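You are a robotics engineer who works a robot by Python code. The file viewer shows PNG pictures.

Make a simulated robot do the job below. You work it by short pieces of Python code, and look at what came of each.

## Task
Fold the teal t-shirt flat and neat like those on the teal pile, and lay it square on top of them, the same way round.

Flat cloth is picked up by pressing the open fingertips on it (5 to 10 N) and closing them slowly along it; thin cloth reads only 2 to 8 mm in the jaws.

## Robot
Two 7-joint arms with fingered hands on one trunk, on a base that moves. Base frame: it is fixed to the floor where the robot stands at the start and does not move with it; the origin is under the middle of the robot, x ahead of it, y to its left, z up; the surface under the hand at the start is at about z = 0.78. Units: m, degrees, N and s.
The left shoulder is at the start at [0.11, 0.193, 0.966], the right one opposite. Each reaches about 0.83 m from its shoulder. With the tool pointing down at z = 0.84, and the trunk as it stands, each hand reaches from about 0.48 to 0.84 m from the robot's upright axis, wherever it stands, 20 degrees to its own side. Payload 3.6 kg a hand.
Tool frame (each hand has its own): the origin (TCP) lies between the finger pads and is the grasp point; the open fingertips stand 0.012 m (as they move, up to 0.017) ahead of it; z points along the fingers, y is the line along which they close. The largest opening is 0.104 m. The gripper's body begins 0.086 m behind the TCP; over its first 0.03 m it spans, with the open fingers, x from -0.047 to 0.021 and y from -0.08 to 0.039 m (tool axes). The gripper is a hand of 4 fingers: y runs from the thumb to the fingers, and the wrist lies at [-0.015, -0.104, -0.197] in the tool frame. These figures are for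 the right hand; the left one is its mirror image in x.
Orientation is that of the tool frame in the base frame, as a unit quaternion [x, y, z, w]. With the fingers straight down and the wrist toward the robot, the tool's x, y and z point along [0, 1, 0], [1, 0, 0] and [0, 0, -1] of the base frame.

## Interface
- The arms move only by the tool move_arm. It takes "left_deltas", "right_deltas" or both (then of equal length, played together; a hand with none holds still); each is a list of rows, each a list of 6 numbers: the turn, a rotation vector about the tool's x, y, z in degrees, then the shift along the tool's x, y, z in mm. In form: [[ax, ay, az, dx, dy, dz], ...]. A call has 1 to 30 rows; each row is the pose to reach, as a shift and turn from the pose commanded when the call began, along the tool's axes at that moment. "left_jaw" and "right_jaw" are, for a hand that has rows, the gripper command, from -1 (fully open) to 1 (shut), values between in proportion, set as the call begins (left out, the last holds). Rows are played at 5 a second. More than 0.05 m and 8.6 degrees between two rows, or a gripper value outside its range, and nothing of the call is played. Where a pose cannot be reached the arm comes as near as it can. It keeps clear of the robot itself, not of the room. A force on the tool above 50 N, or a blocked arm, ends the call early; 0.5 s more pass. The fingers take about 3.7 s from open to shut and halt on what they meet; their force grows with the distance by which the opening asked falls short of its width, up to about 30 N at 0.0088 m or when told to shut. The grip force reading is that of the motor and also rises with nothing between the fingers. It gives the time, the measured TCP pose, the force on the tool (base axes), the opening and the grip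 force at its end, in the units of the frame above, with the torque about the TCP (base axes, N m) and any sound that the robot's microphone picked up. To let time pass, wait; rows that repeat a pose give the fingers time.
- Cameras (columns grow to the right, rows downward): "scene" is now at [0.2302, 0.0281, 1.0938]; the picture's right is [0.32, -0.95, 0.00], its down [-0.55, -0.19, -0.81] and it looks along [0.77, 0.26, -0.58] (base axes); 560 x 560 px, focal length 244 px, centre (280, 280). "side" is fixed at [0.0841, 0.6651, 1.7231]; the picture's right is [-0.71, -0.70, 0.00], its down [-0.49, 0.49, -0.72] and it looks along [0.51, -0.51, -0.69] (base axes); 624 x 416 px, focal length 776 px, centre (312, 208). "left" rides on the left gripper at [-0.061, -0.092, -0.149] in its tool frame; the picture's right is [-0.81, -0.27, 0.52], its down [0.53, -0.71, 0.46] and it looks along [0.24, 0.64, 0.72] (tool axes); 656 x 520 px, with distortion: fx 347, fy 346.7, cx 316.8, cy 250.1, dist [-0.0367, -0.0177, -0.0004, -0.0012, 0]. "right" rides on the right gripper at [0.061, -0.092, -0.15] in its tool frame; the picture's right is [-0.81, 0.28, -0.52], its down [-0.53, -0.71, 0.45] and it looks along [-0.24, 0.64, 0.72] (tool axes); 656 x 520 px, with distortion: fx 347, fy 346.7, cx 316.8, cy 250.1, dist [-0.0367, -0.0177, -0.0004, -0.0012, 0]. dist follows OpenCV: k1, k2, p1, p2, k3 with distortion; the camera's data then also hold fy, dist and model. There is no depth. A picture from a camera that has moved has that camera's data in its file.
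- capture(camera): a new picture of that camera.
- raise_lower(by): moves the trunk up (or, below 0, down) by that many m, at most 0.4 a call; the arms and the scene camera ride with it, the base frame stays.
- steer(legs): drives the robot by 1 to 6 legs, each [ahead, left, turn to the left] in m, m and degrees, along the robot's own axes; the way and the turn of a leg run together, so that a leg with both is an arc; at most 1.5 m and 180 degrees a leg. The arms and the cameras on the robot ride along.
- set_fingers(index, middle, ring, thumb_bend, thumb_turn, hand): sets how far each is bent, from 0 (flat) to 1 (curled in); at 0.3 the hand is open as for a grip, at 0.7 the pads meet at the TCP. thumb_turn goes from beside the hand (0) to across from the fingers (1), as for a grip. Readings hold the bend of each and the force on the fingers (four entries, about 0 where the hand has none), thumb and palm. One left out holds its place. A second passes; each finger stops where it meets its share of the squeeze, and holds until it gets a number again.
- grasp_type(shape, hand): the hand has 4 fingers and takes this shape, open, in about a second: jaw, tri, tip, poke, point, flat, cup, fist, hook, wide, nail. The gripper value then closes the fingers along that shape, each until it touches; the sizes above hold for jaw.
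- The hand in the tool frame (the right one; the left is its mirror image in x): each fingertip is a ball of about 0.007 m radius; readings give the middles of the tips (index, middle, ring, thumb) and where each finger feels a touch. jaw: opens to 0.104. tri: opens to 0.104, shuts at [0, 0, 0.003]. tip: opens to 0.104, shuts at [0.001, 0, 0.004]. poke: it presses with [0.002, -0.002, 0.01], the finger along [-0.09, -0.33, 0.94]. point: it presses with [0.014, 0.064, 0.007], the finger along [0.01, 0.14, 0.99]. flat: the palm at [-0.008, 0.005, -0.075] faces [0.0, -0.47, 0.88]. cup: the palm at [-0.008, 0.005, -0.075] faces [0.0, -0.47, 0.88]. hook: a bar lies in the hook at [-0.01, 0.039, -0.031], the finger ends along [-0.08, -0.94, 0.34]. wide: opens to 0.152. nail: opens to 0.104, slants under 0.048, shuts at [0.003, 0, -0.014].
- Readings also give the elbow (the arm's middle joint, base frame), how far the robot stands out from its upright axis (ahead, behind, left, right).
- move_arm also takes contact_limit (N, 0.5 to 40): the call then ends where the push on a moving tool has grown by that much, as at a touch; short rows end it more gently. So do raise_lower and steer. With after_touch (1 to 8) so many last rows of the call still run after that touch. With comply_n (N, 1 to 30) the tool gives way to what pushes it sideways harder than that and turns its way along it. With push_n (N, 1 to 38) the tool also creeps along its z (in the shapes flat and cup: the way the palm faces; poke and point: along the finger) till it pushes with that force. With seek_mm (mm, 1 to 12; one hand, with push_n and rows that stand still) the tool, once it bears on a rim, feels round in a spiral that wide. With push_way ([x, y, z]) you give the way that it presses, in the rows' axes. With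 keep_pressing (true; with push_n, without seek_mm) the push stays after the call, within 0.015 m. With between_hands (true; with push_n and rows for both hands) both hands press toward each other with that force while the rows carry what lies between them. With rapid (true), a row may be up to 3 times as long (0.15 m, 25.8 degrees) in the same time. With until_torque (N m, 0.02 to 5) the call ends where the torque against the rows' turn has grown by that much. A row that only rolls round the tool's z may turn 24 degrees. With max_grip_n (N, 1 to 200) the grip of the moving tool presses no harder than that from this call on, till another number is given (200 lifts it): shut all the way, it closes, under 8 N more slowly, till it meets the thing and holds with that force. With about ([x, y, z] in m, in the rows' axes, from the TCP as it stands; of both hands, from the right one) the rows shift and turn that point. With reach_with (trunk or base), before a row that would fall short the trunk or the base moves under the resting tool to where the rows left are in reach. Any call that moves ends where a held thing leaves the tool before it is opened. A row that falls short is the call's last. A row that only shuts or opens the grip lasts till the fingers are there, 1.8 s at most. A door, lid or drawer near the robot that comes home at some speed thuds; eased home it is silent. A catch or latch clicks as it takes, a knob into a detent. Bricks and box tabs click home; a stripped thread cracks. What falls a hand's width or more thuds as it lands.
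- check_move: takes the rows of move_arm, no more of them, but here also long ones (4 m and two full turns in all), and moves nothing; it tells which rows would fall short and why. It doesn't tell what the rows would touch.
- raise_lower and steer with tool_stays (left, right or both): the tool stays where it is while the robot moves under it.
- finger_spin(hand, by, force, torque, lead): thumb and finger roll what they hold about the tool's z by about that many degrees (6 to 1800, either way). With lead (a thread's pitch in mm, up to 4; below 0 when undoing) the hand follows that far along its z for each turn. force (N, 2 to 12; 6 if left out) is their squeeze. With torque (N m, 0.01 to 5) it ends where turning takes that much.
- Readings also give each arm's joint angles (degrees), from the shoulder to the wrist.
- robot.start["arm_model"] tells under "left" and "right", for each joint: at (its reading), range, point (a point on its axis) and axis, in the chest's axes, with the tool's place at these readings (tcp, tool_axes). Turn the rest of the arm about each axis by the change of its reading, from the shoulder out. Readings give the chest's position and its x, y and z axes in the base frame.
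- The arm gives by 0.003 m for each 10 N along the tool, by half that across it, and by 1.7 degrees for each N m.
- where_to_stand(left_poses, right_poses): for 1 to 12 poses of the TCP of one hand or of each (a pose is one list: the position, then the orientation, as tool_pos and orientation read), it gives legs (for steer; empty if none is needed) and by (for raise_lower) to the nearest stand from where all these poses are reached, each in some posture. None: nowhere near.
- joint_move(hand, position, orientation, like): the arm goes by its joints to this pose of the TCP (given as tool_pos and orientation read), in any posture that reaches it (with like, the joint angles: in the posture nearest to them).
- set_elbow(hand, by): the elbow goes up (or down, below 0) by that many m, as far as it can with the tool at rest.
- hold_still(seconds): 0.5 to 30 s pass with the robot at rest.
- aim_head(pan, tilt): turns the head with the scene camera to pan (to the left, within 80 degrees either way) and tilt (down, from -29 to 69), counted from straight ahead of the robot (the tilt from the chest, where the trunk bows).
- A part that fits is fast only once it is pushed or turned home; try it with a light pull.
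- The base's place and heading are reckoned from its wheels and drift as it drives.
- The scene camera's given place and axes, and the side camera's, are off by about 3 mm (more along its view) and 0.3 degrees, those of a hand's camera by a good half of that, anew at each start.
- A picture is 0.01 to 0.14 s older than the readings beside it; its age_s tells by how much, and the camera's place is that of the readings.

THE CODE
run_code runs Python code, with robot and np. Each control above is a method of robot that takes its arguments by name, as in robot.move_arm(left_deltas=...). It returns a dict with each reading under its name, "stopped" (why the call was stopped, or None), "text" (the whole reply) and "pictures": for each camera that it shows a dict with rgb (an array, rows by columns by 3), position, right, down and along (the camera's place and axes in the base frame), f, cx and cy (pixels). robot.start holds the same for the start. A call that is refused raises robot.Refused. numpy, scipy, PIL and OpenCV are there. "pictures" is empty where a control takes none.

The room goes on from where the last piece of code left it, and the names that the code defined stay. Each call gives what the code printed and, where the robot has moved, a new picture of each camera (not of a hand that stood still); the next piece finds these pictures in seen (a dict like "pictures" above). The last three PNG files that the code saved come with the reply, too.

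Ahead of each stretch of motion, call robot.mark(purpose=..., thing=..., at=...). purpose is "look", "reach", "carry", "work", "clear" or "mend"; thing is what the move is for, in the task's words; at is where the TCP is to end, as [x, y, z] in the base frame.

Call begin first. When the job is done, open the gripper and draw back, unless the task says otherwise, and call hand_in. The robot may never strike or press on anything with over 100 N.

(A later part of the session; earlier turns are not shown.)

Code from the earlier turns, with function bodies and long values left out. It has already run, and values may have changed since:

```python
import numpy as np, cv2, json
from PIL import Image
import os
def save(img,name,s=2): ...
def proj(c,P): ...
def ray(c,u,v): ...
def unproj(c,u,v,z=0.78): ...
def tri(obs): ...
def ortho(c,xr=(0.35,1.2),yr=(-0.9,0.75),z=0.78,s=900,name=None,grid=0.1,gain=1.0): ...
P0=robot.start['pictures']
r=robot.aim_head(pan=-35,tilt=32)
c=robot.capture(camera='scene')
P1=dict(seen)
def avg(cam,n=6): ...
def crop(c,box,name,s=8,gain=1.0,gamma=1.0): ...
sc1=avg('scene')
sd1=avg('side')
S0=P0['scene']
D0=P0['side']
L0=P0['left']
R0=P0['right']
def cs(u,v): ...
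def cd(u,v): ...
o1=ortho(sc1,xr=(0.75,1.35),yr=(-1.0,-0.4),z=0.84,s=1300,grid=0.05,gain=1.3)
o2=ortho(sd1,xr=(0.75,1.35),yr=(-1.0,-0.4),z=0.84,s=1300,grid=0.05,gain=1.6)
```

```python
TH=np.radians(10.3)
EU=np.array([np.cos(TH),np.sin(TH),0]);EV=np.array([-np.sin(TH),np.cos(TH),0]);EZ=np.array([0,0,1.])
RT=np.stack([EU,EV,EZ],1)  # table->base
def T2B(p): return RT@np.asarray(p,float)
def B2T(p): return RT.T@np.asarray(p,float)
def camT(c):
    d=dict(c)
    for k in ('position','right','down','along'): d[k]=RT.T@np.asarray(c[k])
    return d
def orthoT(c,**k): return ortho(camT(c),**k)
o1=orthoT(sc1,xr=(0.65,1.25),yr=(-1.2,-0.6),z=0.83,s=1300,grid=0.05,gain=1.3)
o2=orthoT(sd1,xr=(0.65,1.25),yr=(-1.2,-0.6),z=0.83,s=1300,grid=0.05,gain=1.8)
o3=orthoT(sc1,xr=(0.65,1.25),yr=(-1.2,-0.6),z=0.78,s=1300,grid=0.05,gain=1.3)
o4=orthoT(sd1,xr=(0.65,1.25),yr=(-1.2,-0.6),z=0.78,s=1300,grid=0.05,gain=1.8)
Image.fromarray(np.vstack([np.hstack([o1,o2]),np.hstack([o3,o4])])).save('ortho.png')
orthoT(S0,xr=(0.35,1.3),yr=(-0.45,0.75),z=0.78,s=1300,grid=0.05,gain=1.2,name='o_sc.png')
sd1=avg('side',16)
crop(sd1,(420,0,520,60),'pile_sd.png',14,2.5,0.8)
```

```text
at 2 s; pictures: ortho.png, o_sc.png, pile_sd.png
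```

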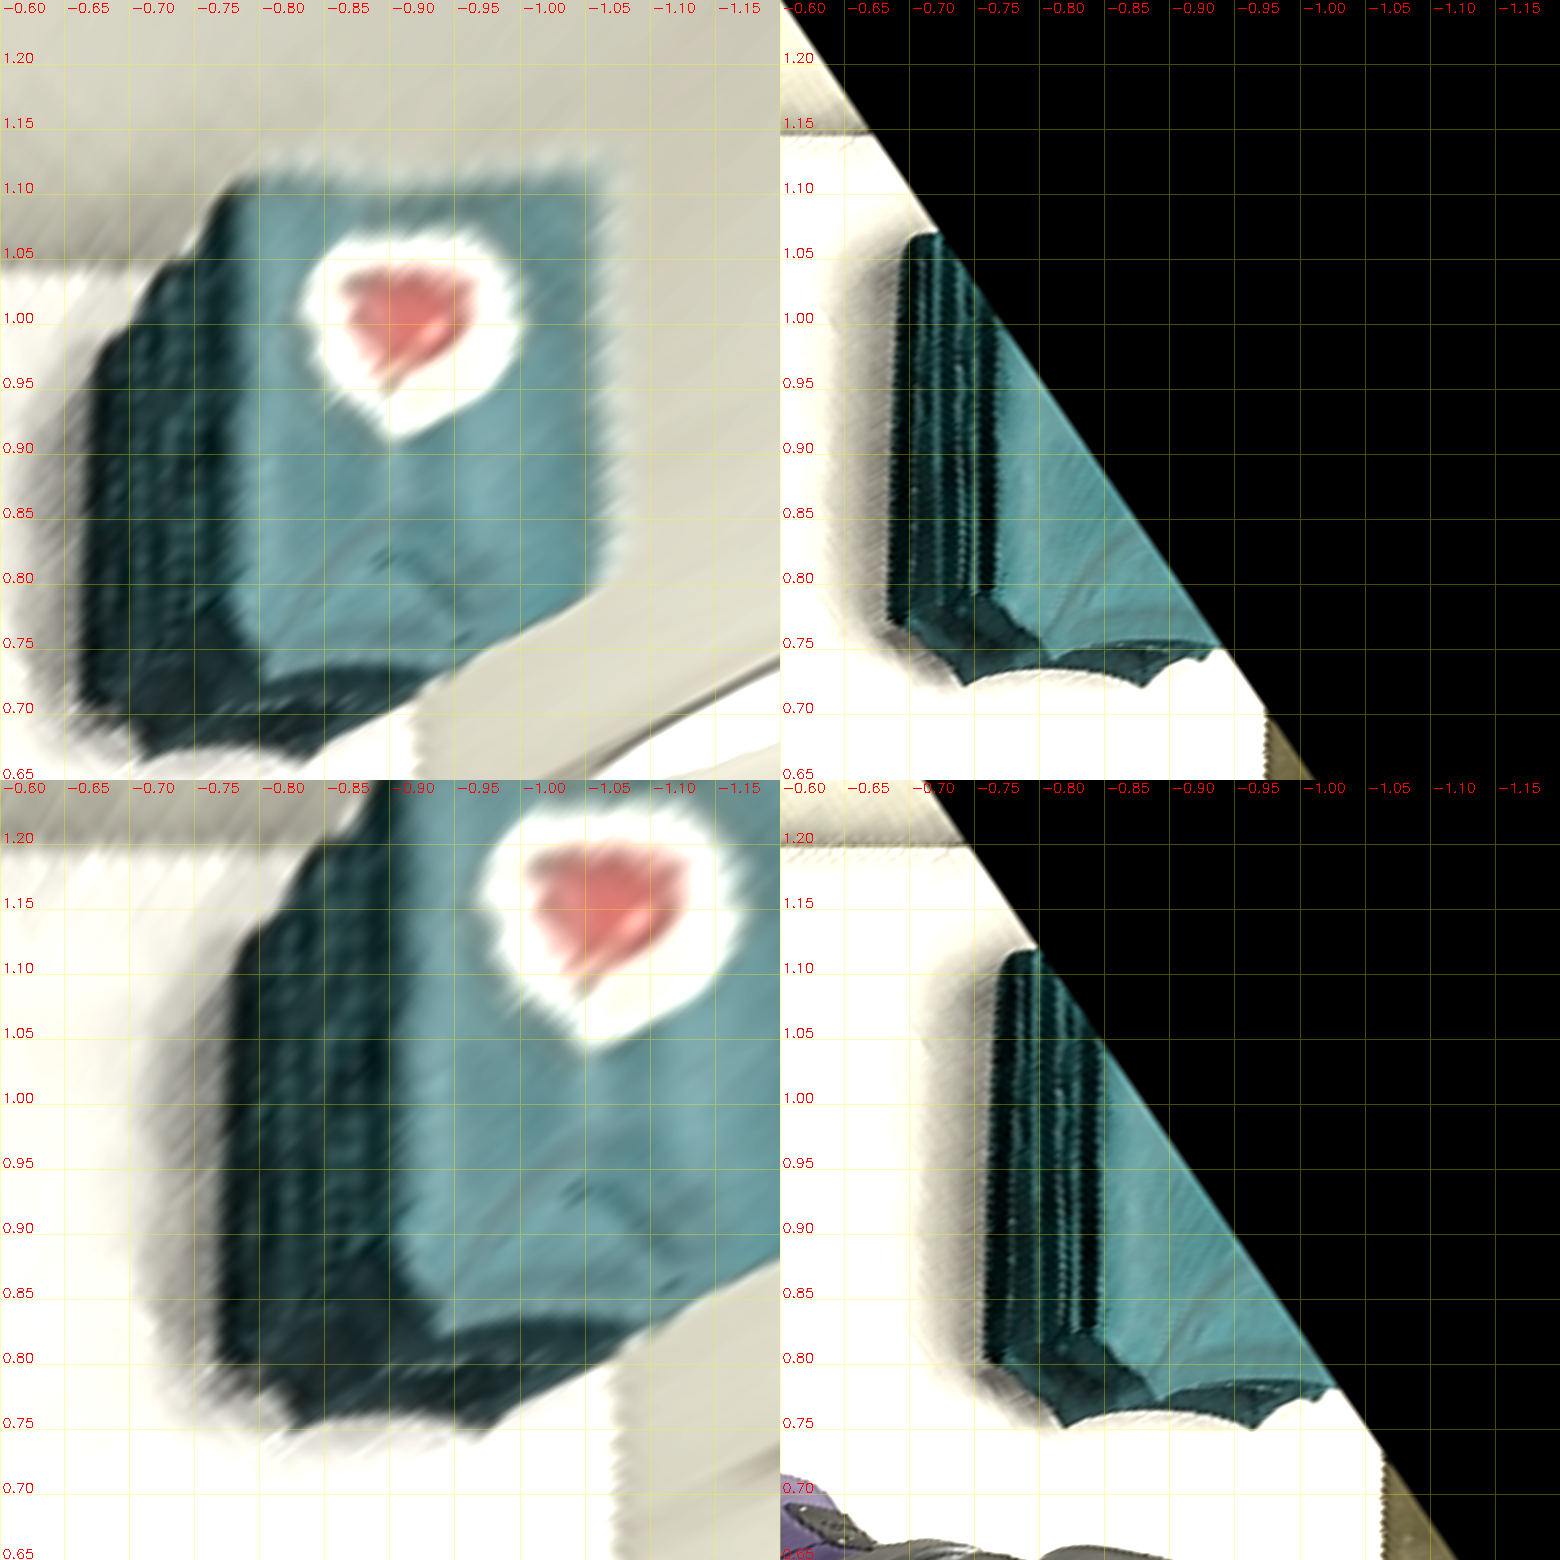

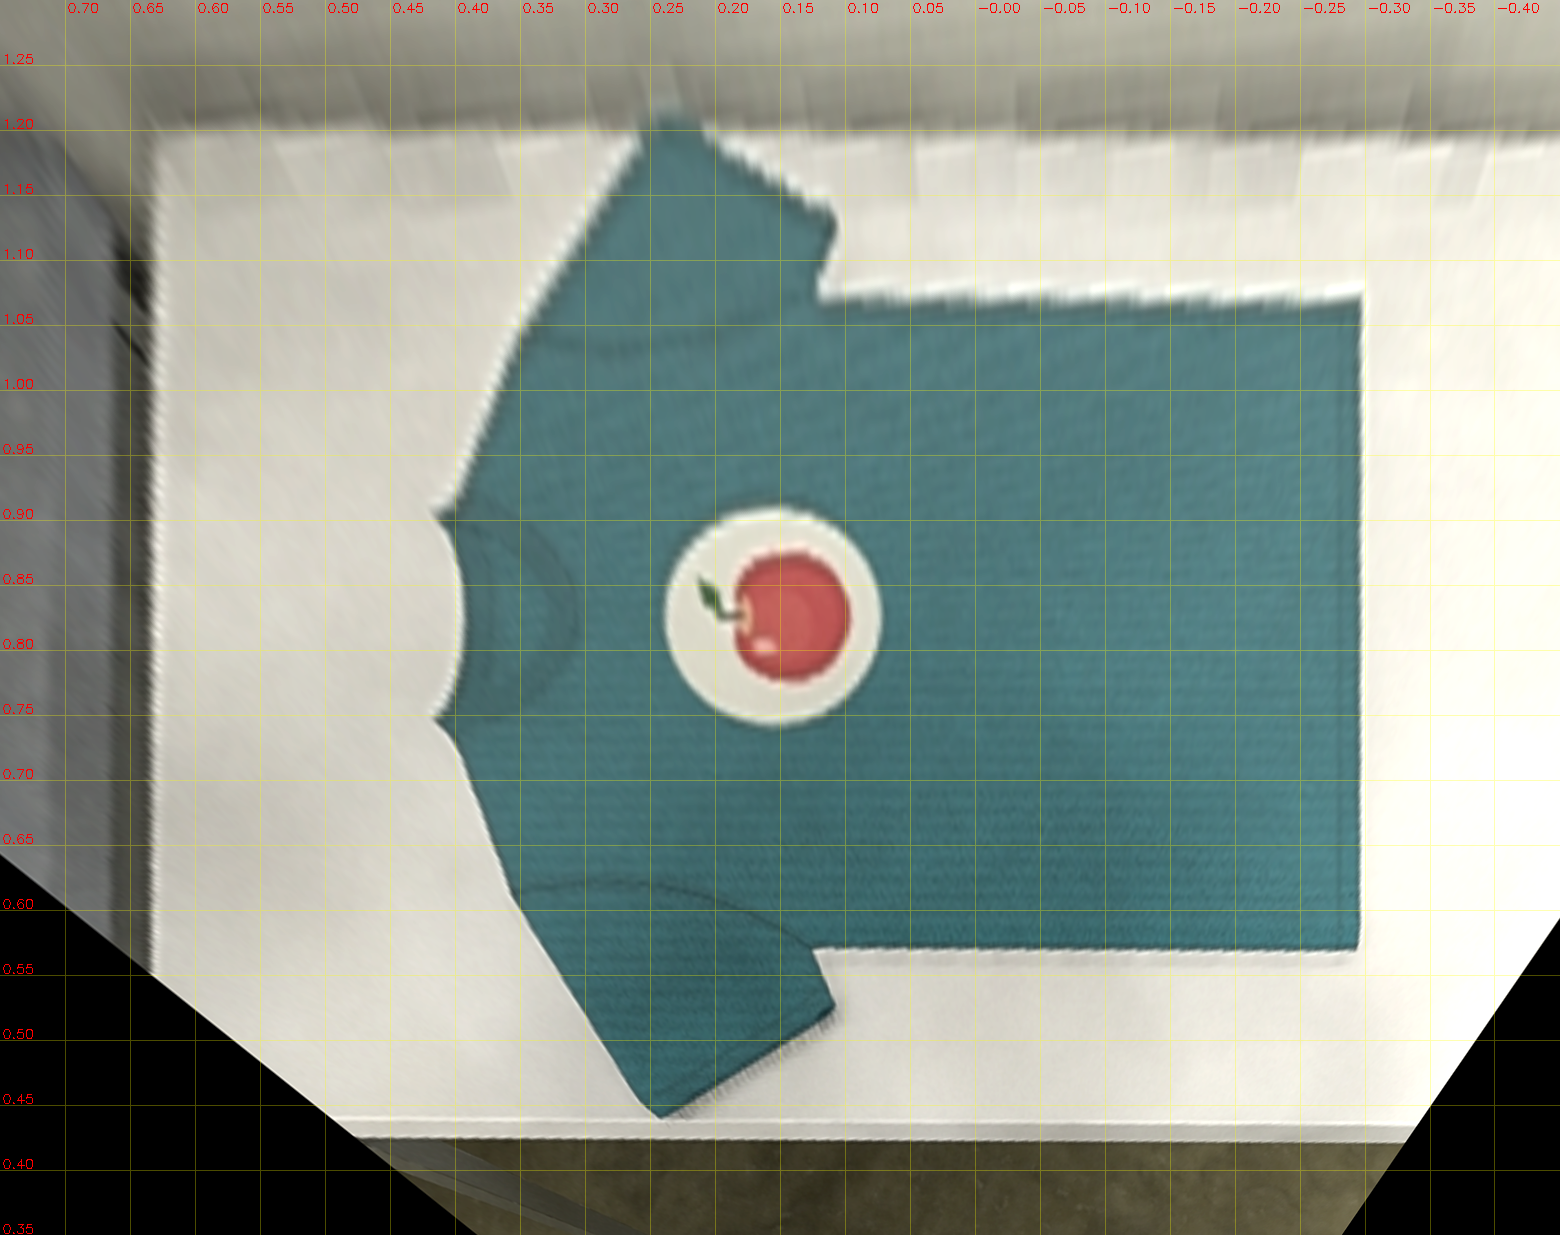

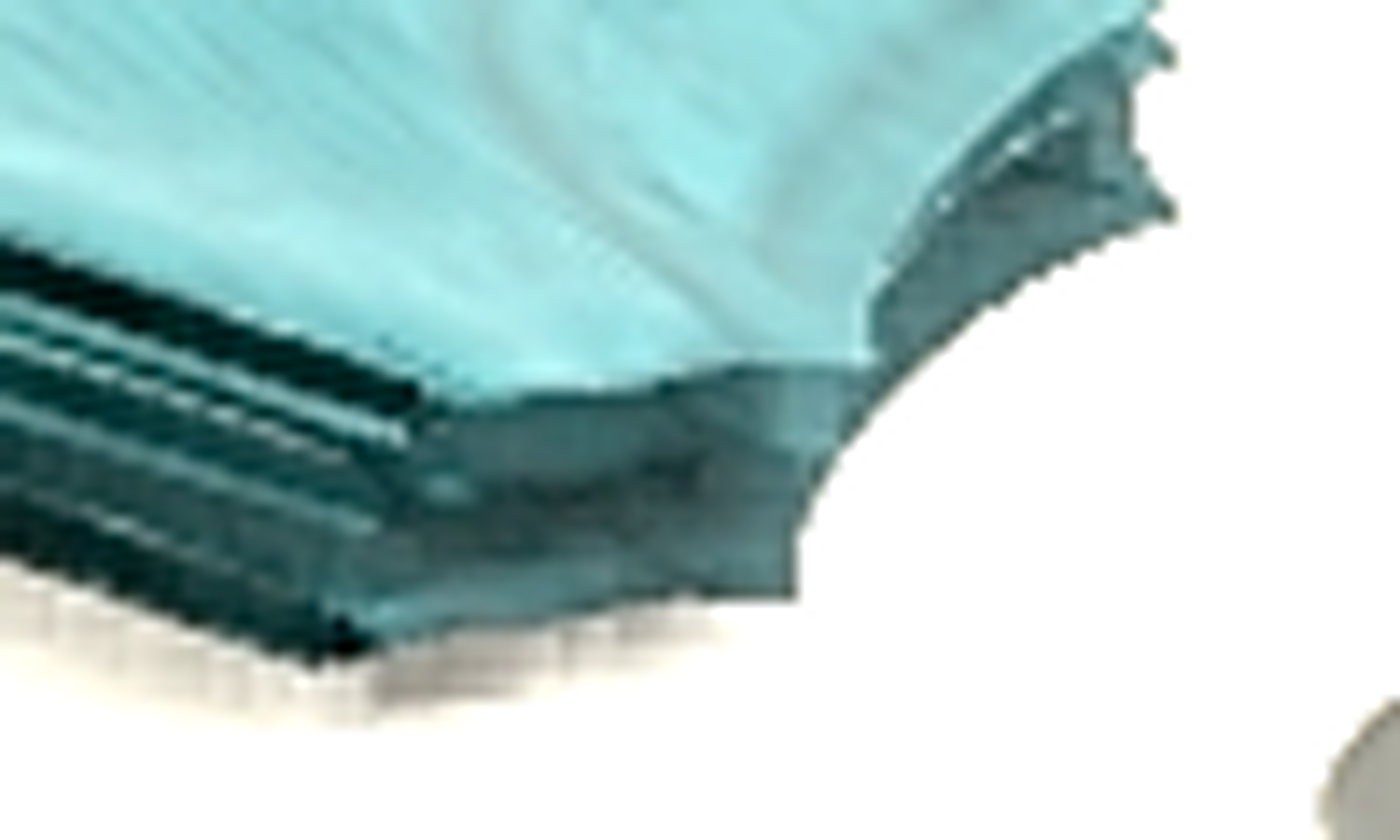

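```python
from scipy.spatial.transform import Rotation as Rot, Slerp
RD=np.array([[0,1,0],[1,0,0],[0,0,-1.]]).T   # columns = tool axes, fingers down
def ori(yaw=0,tilt=0,roll=0,frame=None):
    # table-frame yaw; tilt>0: fingers point away from the wrist side (forward); roll about forward axis
    F=RT if frame is None else frame
    return F@Rot.from_euler('z',yaw,degrees=True).as_matrix()@Rot.from_euler('x',roll,degrees=True).as_matrix()@Rot.from_euler('y',-tilt,degrees=True).as_matrix()@RD
ST=dict(r)
def pose(h,st=None):
    st=st or ST
    return np.array(st[h+'_tool_pos'],float),Rot.from_quat(st[h+'_orientation']).as_matrix()
def delta(p0,R0,p,R):
    return list(np.degrees(Rot.from_matrix(R0.T@R).as_rotvec()))+list(1000*R0.T@(p-p0))
def rows(h,poses,start=None):
    p0,R0=start or pose(h)
    return [[float(x) for x in delta(p0,R0,np.asarray(p),R)] for p,R in poses]
I3=np.eye(3)
def chk(lp=None,rp=None):
    k={}
    if lp: k['left_deltas']=rows('left',lp)
    if rp: k['right_deltas']=rows('right',rp)
    return robot.check_move(**k)['text']
# poses relative to the robot as it stands (as if it faced the table)
def rel(x,y,z,tilt=0,yaw=0): return (np.array([x,y,z]),ori(yaw,tilt,0,I3))
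for seq in ([(0.60,0.79,0),(0.70,1.06,0),(0.45,0.80,15)],[(0.73,0.79,0),(0.47,1.04,0),(0.70,0.80,-10)],[(0.80,0.79,0)],[(0.85,0.79,0)]):
    print(seq); print(chk([rel(x,0.31,z,t) for x,z,t in seq],[rel(x,-0.31,z,t) for x,z,t in seq]))
```

```text
[(0.6, 0.79, 0), (0.7, 1.06, 0), (0.45, 0.8, 15)]
left hand would fall short: row 3 (row 3: joint 4 at its end (1 is at the shoulder); short by 0.017 m and 1.0 degrees; the last pose is in reach with the trunk moved by 0.05 m; with reach_with the robot looks for a place from which the rows are in reach)
right hand would fall short: row 3 (row 3: joint 4 at its end (1 is at the shoulder); short by 0.017 m and 1.0 degrees; the last pose is in reach with the trunk moved by 0.05 m; with reach_with the robot looks for a place from which the rows are in reach)
left fingertips at the last pose, as now bent (base frame): [[0.507, 0.304, 0.812], [0.508, 0.321, 0.811], [0.508, 0.338, 0.816], [0.394, 0.31, 0.783]]
right fingertips at the last pose, as now bent (base frame): [[0.507, -0.304, 0.812], [0.508, -0.321, 0.812], [0.507, -0.338, 0.815], [0.393, -0.31, 0.783]]
[(0.73, 0.79, 0), (0.47, 1.04, 0), (0.7, 0.8, -10)]
every row is in reach
left fingertips at the last pose, as now bent (base frame): [[0.757, 0.304, 0.787], [0.757, 0.321, 0.786], [0.759, 0.338, 0.79], [0.642, 0.31, 0.808]]
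right fingertips at the last pose, as now bent (base frame): [[0.756, -0.304, 0.787], [0.757, -0.321, 0.786], [0.758, -0.338, 0.79], [0.641, -0.31, 0.808]]
[(0.8, 0.79, 0)]
every row is in reach
left fingertips at the last pose, as now bent (base frame): [[0.858, 0.304, 0.787], [0.859, 0.321, 0.786], [0.86, 0.338, 0.79], [0.741, 0.31, 0.788]]
right fingertips at the last pose, as now bent (base frame): [[0.858, -0.304, 0.787], [0.859, -0.321, 0.786], [0.859, -0.338, 0.79], [0.741, -0.31, 0.788]]
[(0.85, 0.79, 0)]
left hand would fall short: row 1 (row 1: the arm is stretched; short by 0.06 m and 0.0 degrees; no clear posture reaches the last pose from here; it does with the base 0.1 m ahead and 0.0 to the left; with reach_with the robot looks for a place from which the rows are in reach)
right hand would fall short: row 1 (row 1: the arm is stretched; short by 0.062 m and 0.0 degrees; no clear posture reaches the last pose from here; it does with the base 0.1 m ahead and 0.0 to the left; with reach_with the robot looks for a place from which the rows are in reach)
left fingertips at the last pose, as now bent (base frame): [[0.908, 0.304, 0.787], [0.909, 0.321, 0.786], [0.91, 0.338, 0.79], [0.791, 0.31, 0.788]]
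right fingertips at the last pose, as now bent (base frame): [[0.908, -0.304, 0.787], [0.909, -0.321, 0.786], [0.909, -0.338, 0.79], [0.791, -0.31, 0.788]]
at 2 s; pictures: scene, side
```

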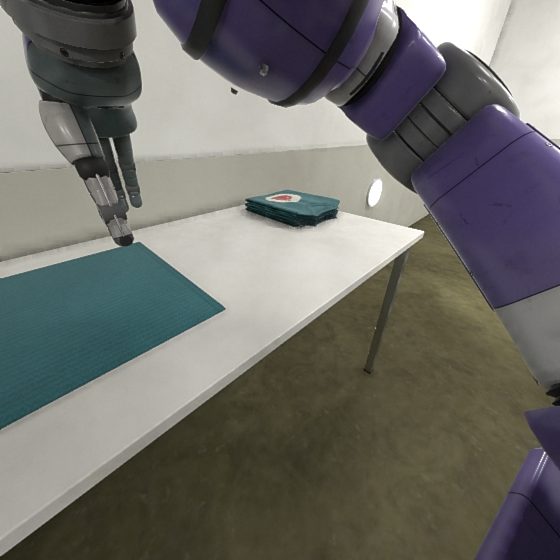

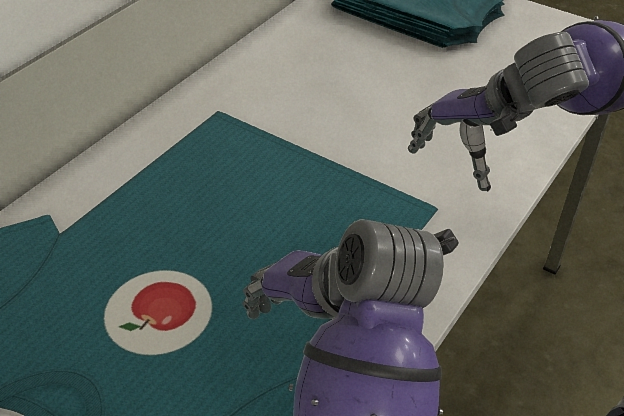

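```python
import shutil; print(shutil.which('gcc'),shutil.which('cc'),shutil.which('clang'),os.cpu_count())
def brief(r):
    global ST
    if 'left_tool_pos' in r: ST=dict(r)
    print('t',r.get('time_s'),'stopped',r.get('stopped'))
    for h in ('left','right'):
        p,R=pose(h,r)
        z=RT.T@R[:,2]; y=RT.T@R[:,1]
        print(h,'T',B2T(p).round(4),'zT',z.round(2),'yT',y.round(2),'F',(RT.T@np.array(r[h+'_ft_force'])).round(1),'w',r[h+'_width'],'g',r[h+'_grasp_force'],'ff',r[h+'_finger forces'])
        print('    q',r[h+'_joint angles'],'elbowT',B2T(r[h+'_elbow']).round(3))
    b=r['robot x, y, heading']; print('baseT',B2T([b[0],b[1],0])[:2].round(3),round(b[2]-10.3,1),'chest',B2T(r['chest position']).round(3))
    known=('time_s','left_','right_','trunk','robot x','stands','chest','head')
    for l in r['text'].split('\n'):
        if not l.startswith(known): print('  >>',l)
robot.mark(purpose='reach',thing='teal t-shirt',at=list(T2B([0.683,0.345,0.79])))
r=robot.aim_head(pan=0,tilt=38)
r=robot.steer(legs=[[0.064,0.052,10.1]])
brief(r)
```

```text
None None None 2
t 4.5 stopped None
left T [0.5095 0.3536 1.0531] zT [ 0.  0. -1.] yT [1. 0. 0.] F [-0.1 -0.3 -0.1] w 0.1037 g 0.0 ff [0.0, 0.0, 0.1, 0.0, 0.0, 0.1]
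    q [160.8, 71.1, -65.4, 111.6, 95.3, -108.3, 41.0] elbowT [0.281 0.525 1.041]
right T [ 0.5903 -0.0029  1.0192] zT [-0.  0. -1.] yT [ 1. -0. -0.] F [0.2 0.1 0. ] w 0.1037 g 0.0 ff [0.0, 0.1, 0.1, 0.1, 0.0, 0.0]
    q [156.0, 29.6, -73.6, 103.7, 83.4, -102.9, 72.0] elbowT [ 0.431 -0.276  1.099]
baseT [0.067 0.043] 0.2 chest [0.164 0.047 0.978]
at 4 s; pictures: scene, right, left, side
```

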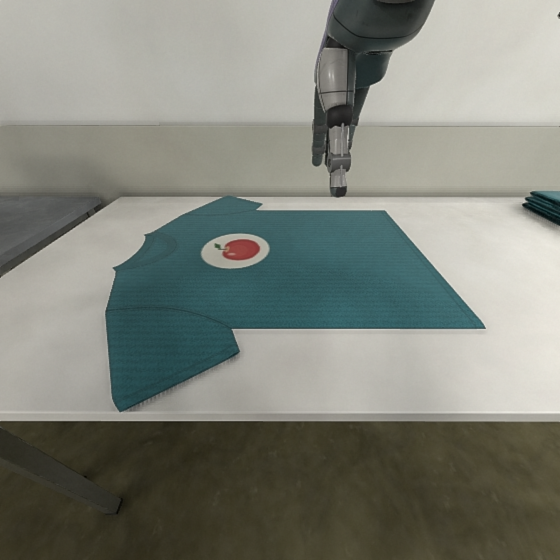

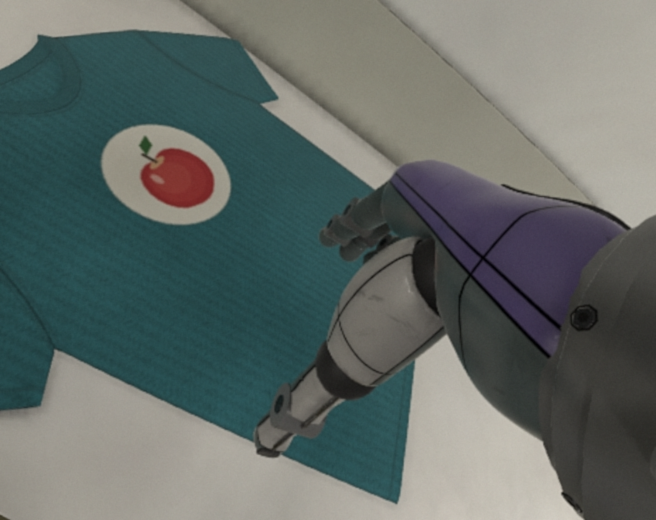

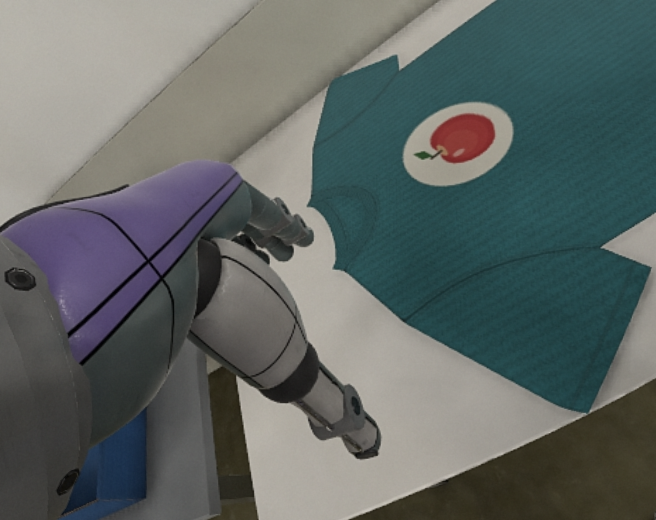

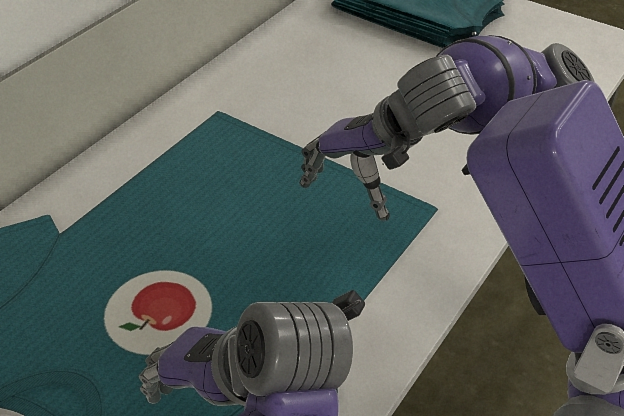

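```python
P2=dict(seen)
o=[orthoT(P2[k],xr=(0.38,1.25),yr=(-0.4,0.5),z=0.781,s=900,grid=0.05,gain=1.3) for k in ('scene','right','left','side')]
Image.fromarray(np.vstack([np.hstack(o[:2]),np.hstack(o[2:])])).save('ortho.png')
crop(P2['left'],(520,230,656,430),'c1.png',6,1.6,0.8)
crop(P2['scene'],(95,290,255,420),'c2.png',8,1.4,0.8)
```

```text
at 4 s; pictures: ortho.png, c1.png, c2.png
```

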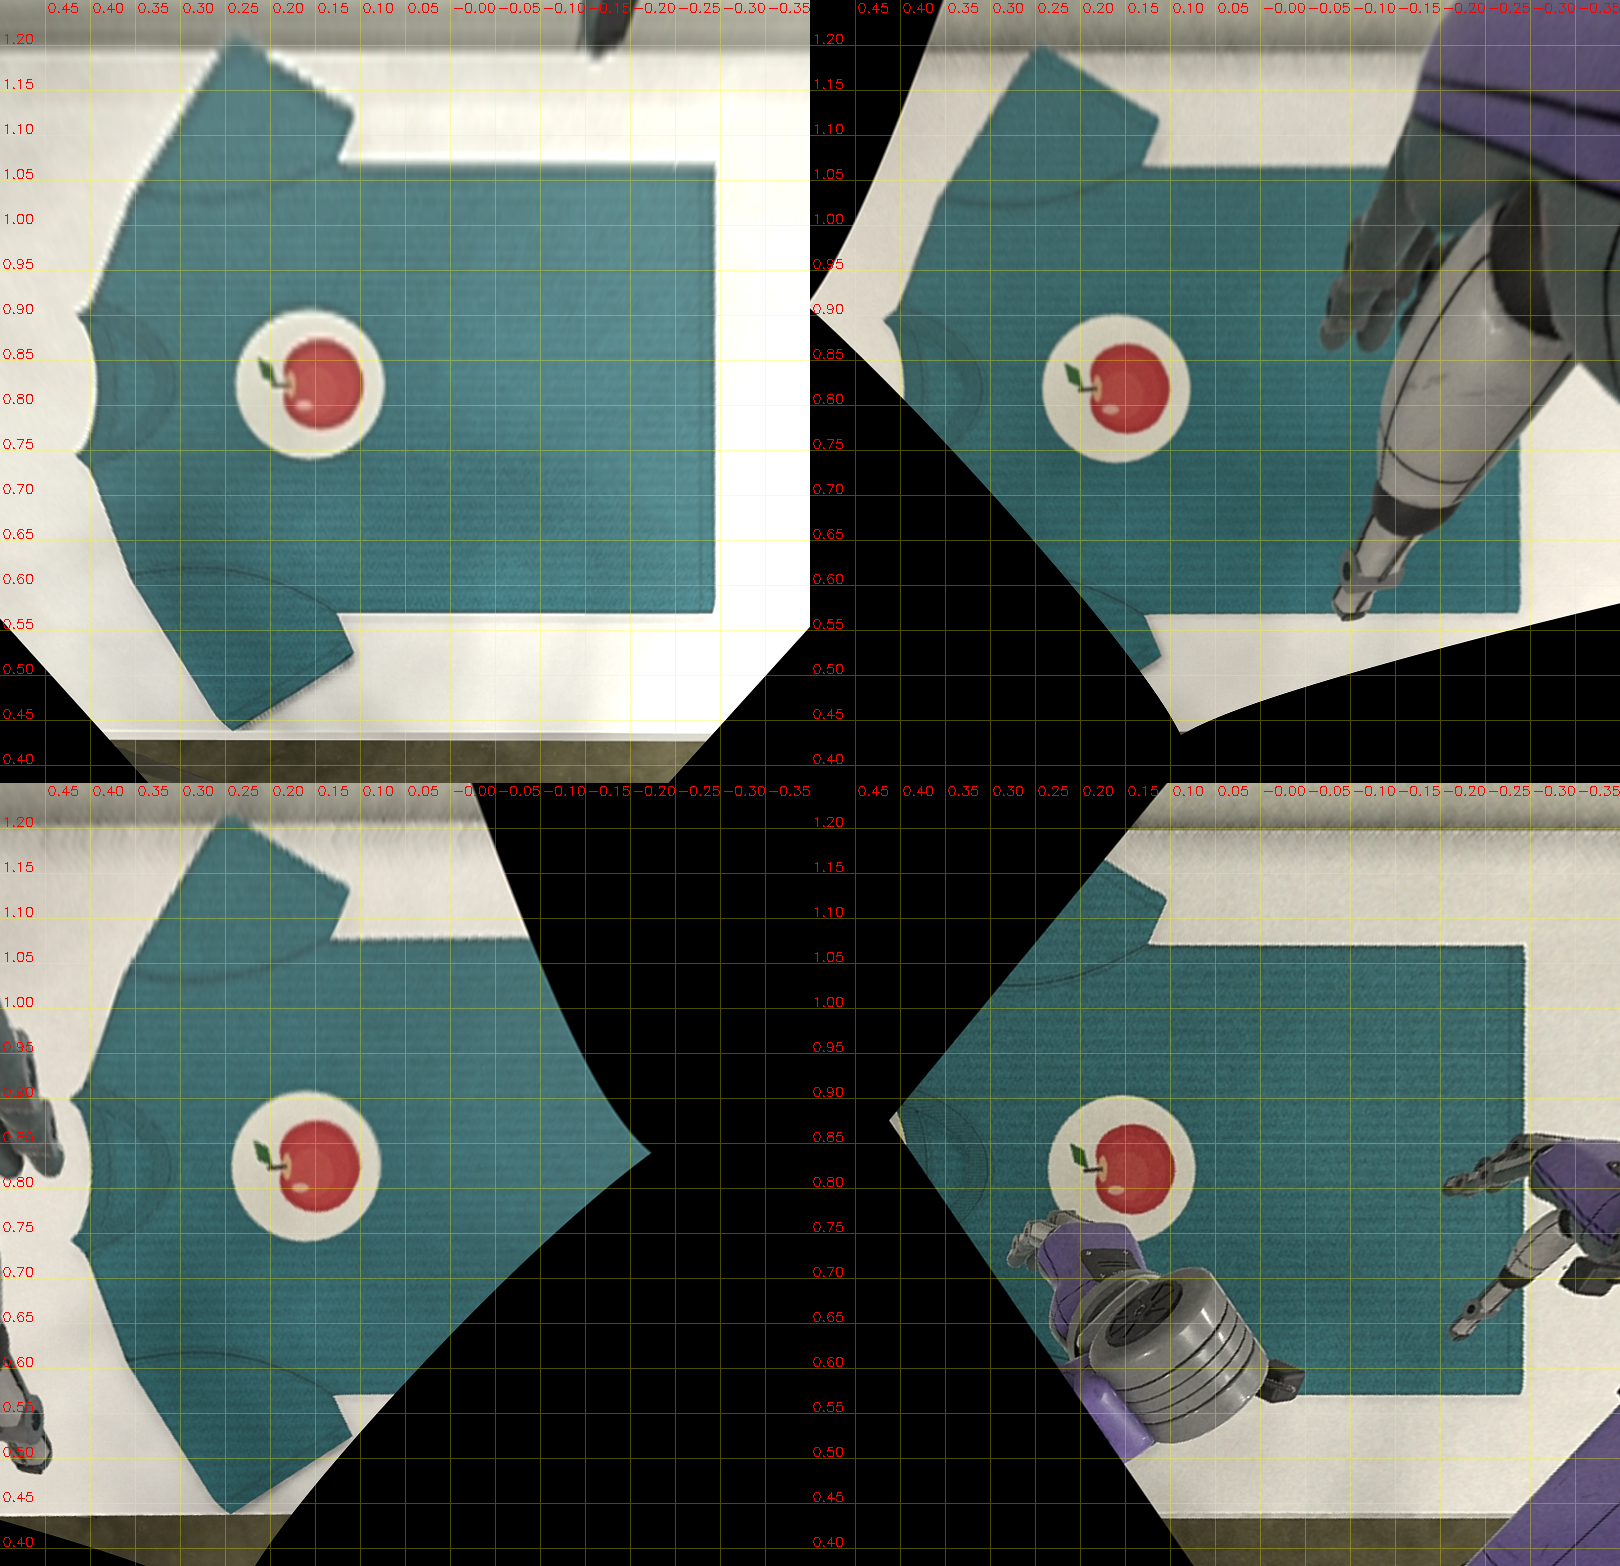

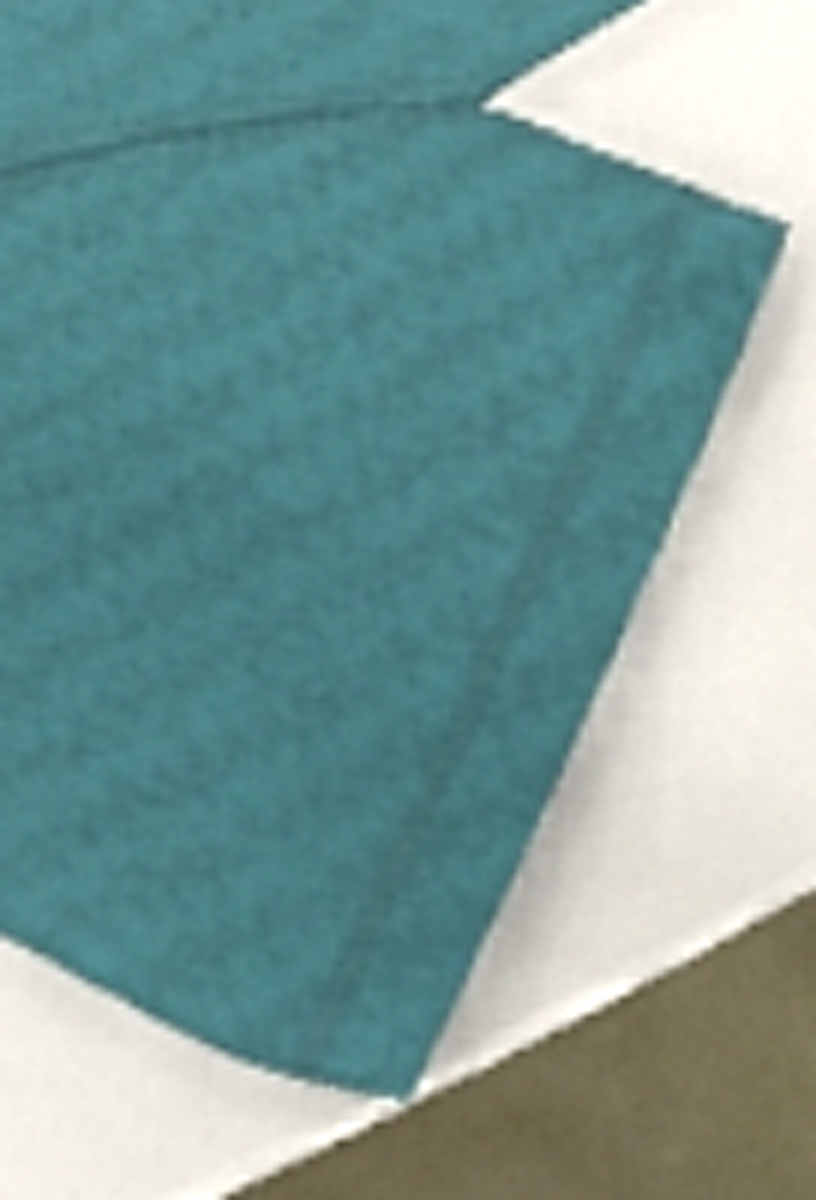

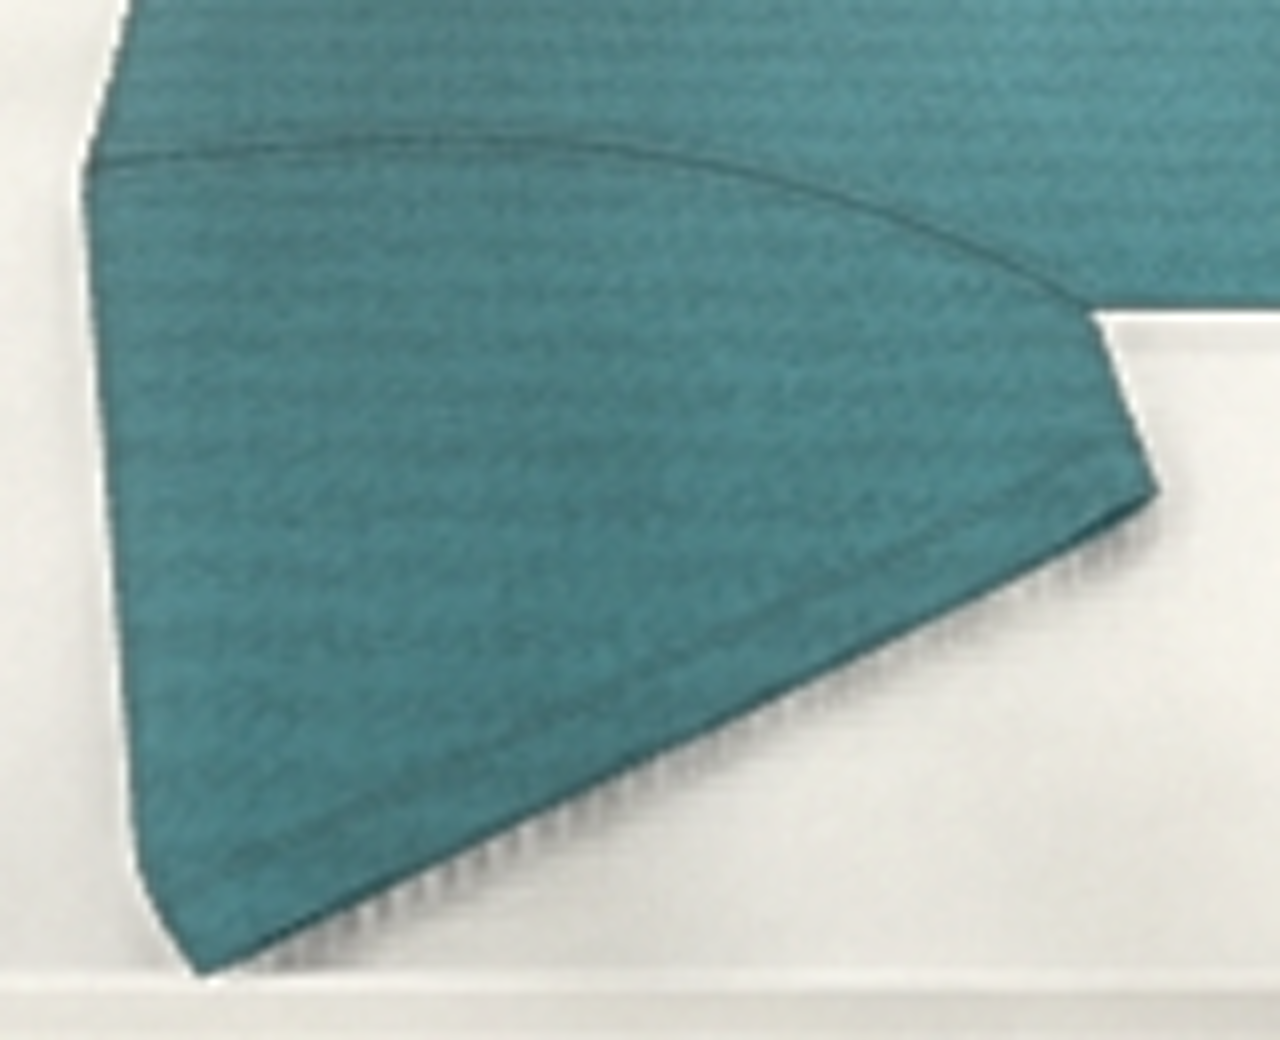

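```python
from scipy.interpolate import CubicSpline, PchipInterpolator
def ease(n,a=0.25):
    # trapezoid speed profile, n samples ending at 1
    t=np.linspace(0,1,2001); v=np.minimum(1,np.minimum((t+0.02)/a,(1.02-t)/a)); s=np.cumsum(v); s=(s-s[0])/(s[-1]-s[0])
    return np.interp(np.arange(1,n+1)/n,t,s)
def path(h,wps,n,start=None,ts=None,a=0.25):
    # wps: list of (pos in table axes, R in base axes)
    p0,R0=start or pose(h)
    P=np.array([p0]+[T2B(p) for p,_ in wps]); Rs=Rot.from_matrix(np.array([R0]+[R for _,R in wps]))
    if ts is None:
        d=np.linalg.norm(np.diff(P,axis=0),axis=1)+1e-4; ts=np.r_[0,np.cumsum(d)]
    ts=np.array(ts,float); ts=ts/ts[-1]
    f=PchipInterpolator(ts,P); sl=Slerp(ts,Rs); s=np.clip(ease(n,a),0,1)
    return [(f(x),sl(x).as_matrix()) for x in s]
def go(lp=None,rp=None,check=True,**k):
    a={}
    if lp: a['left_deltas']=rows('left',lp)
    if rp: a['right_deltas']=rows('right',rp)
    if check:
        t=robot.check_move(**a)['text']
        if 'fall short' in t: print('NOT MOVED:',t); return None
    r=robot.move_arm(**a,**k); brief(r); return r
def jaw(w): return float(np.clip(1-2*w/0.104,-1,1))
VL,VR=0.347,-0.262
R00=ori()
lp=path('left',[([0.665,VL,0.88],R00),([0.680,VL,0.803],R00)],14,ts=[0,0.78,1])
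rp=path('right',[([0.672,-0.245,0.88],R00),([0.680,VR,0.803],R00)],14,ts=[0,0.78,1])
robot.mark(purpose='reach',thing='teal t-shirt, near side',at=list(T2B([0.680,VL,0.793])))
r=go(lp,rp,left_jaw=jaw(0.06),right_jaw=jaw(0.06))
print(r['left_fingertips'],r['right_fingertips'])
```

```text
t 7.7 stopped None
left T [0.6802 0.3468 0.8032] zT [ 0.  0. -1.] yT [1. 0. 0.] F [-0.1 -0.1  0. ] w 0.0597 g 0.1 ff [0.1, 0.0, 0.0, 0.0, 0.1, 0.0]
    q [125.4, 66.1, -77.9, 103.9, 67.0, -69.1, 40.3] elbowT [0.332 0.513 0.959]
right T [ 0.6799 -0.2616  0.8036] zT [ 0.  0. -1.] yT [ 1. -0.  0.] F [-0.  -0.2 -0.3] w 0.0593 g 0.0 ff [0.1, 0.0, 0.1, 0.0, 0.0, 0.0]
    q [127.8, 66.9, -80.9, 103.2, 68.2, -67.7, 39.4] elbowT [ 0.328 -0.421  0.964]
baseT [0.067 0.043] 0.2 chest [0.164 0.047 0.978]
  >> left joints allow a turn about the tool's z of: [120.0, -150.0]
  >> right joints allow a turn about the tool's z of: [150.0, -120.0]
[[-0.0056, 0.0372, 0.0039], [0.011, 0.0367, 0.0043], [0.027, 0.0378, -0.0004], [-0.0003, -0.0379, 0.0038]] [[0.0055, 0.0367, 0.004], [-0.0113, 0.0363, 0.0034], [-0.0272, 0.0382, -0.0001], [-0.0011, -0.0373, 0.0029]]
at 8 s; pictures: scene, right, left, side
```

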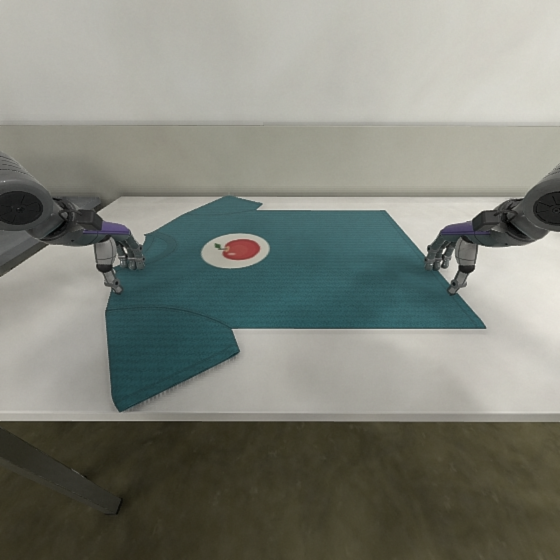

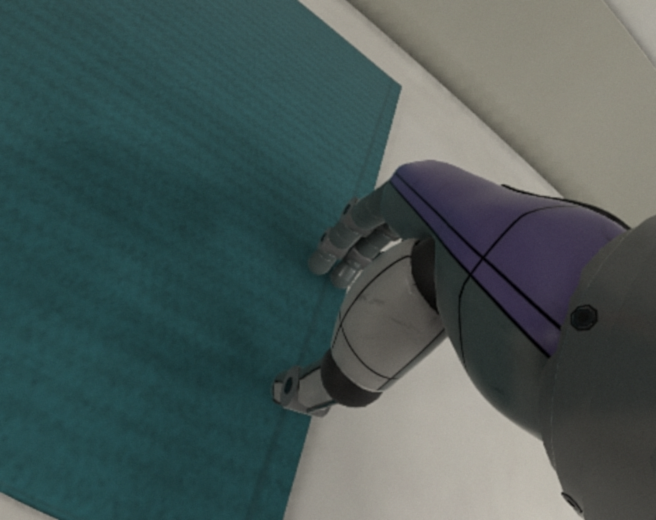

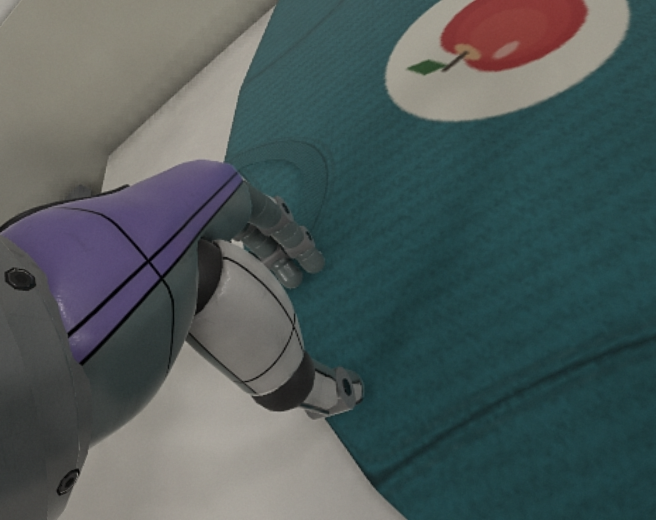

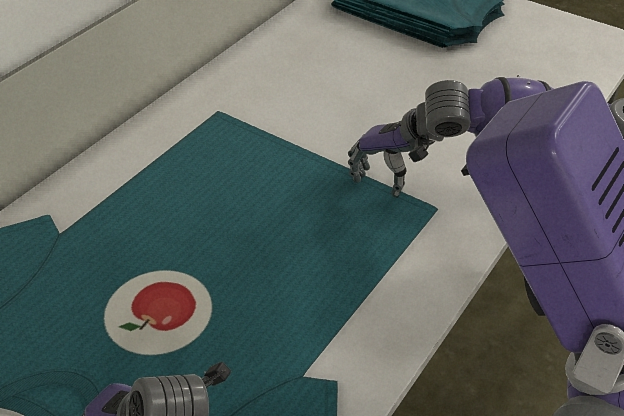

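```python
Z=[0,0,0,0,0,0]
r=robot.move_arm(left_deltas=[Z]*7,right_deltas=[Z]*7,push_n=7); brief(r)
print(r['left_fingertips'],r['right_fingertips'])
```

```text
t 9.2 stopped None
left T [0.6801 0.3468 0.7932] zT [ 0.01 -0.   -1.  ] yT [1.   0.   0.01] F [ 0.2 -0.2  6.5] w 0.0597 g 0.0 ff [0.0, 0.0, 0.0, 0.1, 0.0, 0.1]
    q [123.9, 66.5, -78.2, 104.3, 65.6, -67.4, 41.1] elbowT [0.33  0.513 0.955]
right T [ 0.6804 -0.2617  0.793 ] zT [ 0.01  0.   -1.  ] yT [1.   0.   0.01] F [-0.7 -0.5  7.9] w 0.06 g 0.1 ff [0.0, 0.0, 0.1, 0.0, 0.0, 0.0]
    q [126.2, 67.0, -81.1, 103.4, 66.8, -66.0, 40.1] elbowT [ 0.327 -0.422  0.96 ]
baseT [0.067 0.043] 0.2 chest [0.163 0.047 0.978]
  >> left joints allow a turn about the tool's z of: [120.0, -160.0]
  >> right joints allow a turn about the tool's z of: [160.0, -120.0]
[[-0.0056, 0.0372, 0.0039], [0.011, 0.0367, 0.0043], [0.027, 0.0378, -0.0004], [-0.0003, -0.0379, 0.0038]] [[0.0055, 0.0367, 0.004], [-0.0113, 0.0363, 0.0034], [-0.0272, 0.0382, -0.0001], [-0.0004, -0.0383, 0.0027]]
at 9 s; pictures: scene, right, left, side
```

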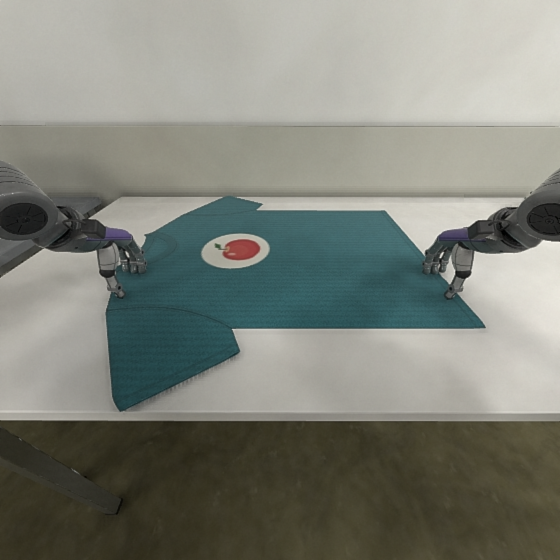

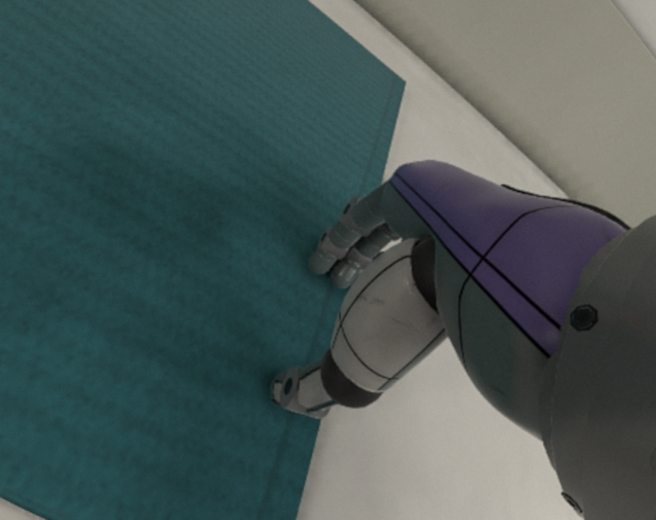

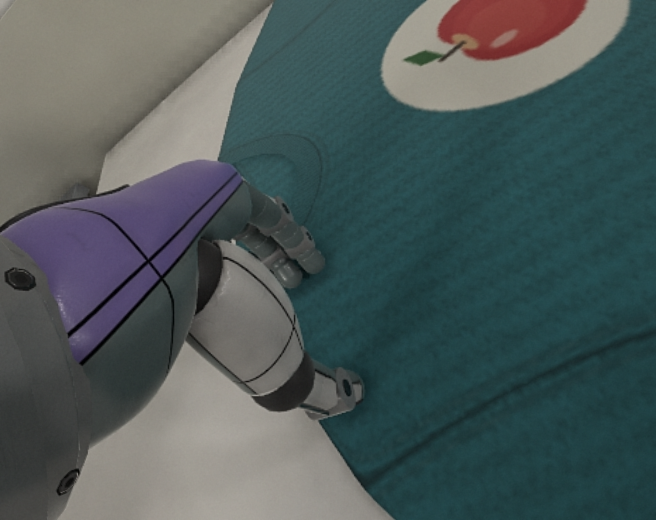

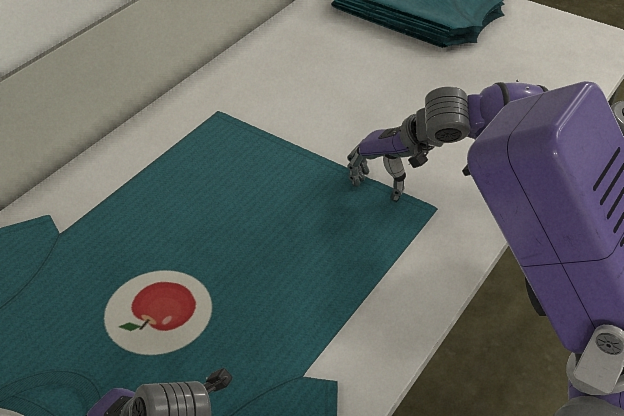

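```python
robot.mark(purpose='work',thing='teal t-shirt, near side: pinch the fold line',at=list(T2B([0.680,VL,0.793])))
r=robot.move_arm(left_deltas=[Z]*11,right_deltas=[Z]*11,push_n=7,left_jaw=1,right_jaw=1); brief(r)
print(r['left_fingertips'],r['right_fingertips'])
```

```text
t 14.5 stopped None
left T [0.6793 0.3467 0.7945] zT [ 0. -0. -1.] yT [ 1. -0.  0.] F [-1.   0.1  8.6] w 0.0 g 29.9 ff [0.0, 0.0, 0.0, 0.0, 0.1, 0.0]
    q [124.0, 66.4, -77.9, 104.2, 66.0, -67.8, 40.8] elbowT [0.331 0.513 0.956]
right T [ 0.6799 -0.2616  0.7932] zT [ 0.01 -0.   -1.  ] yT [ 1.   -0.    0.01] F [ 0.3 -0.1  6.2] w 0.0 g 30.1 ff [0.0, 0.0, 0.0, 0.0, 0.0, 0.0]
    q [126.1, 67.0, -80.9, 103.4, 66.9, -66.2, 40.1] elbowT [ 0.327 -0.422  0.96 ]
baseT [0.067 0.043] 0.2 chest [0.163 0.046 0.978]
  >> left joints allow a turn about the tool's z of: [120.0, -160.0]
  >> right joints allow a turn about the tool's z of: [160.0, -120.0]
[[-0.0074, 0.0051, 0.005], [0.0083, 0.0044, 0.005], [0.0282, 0.0004, 0.0006], [-0.0005, -0.0116, 0.0037]] [[0.0061, 0.0026, 0.004], [-0.0075, 0.0042, 0.0041], [-0.027, -0.0002, 0.0013], [0.0012, -0.0119, 0.0033]]
at 15 s; pictures: scene, right, left, side
```

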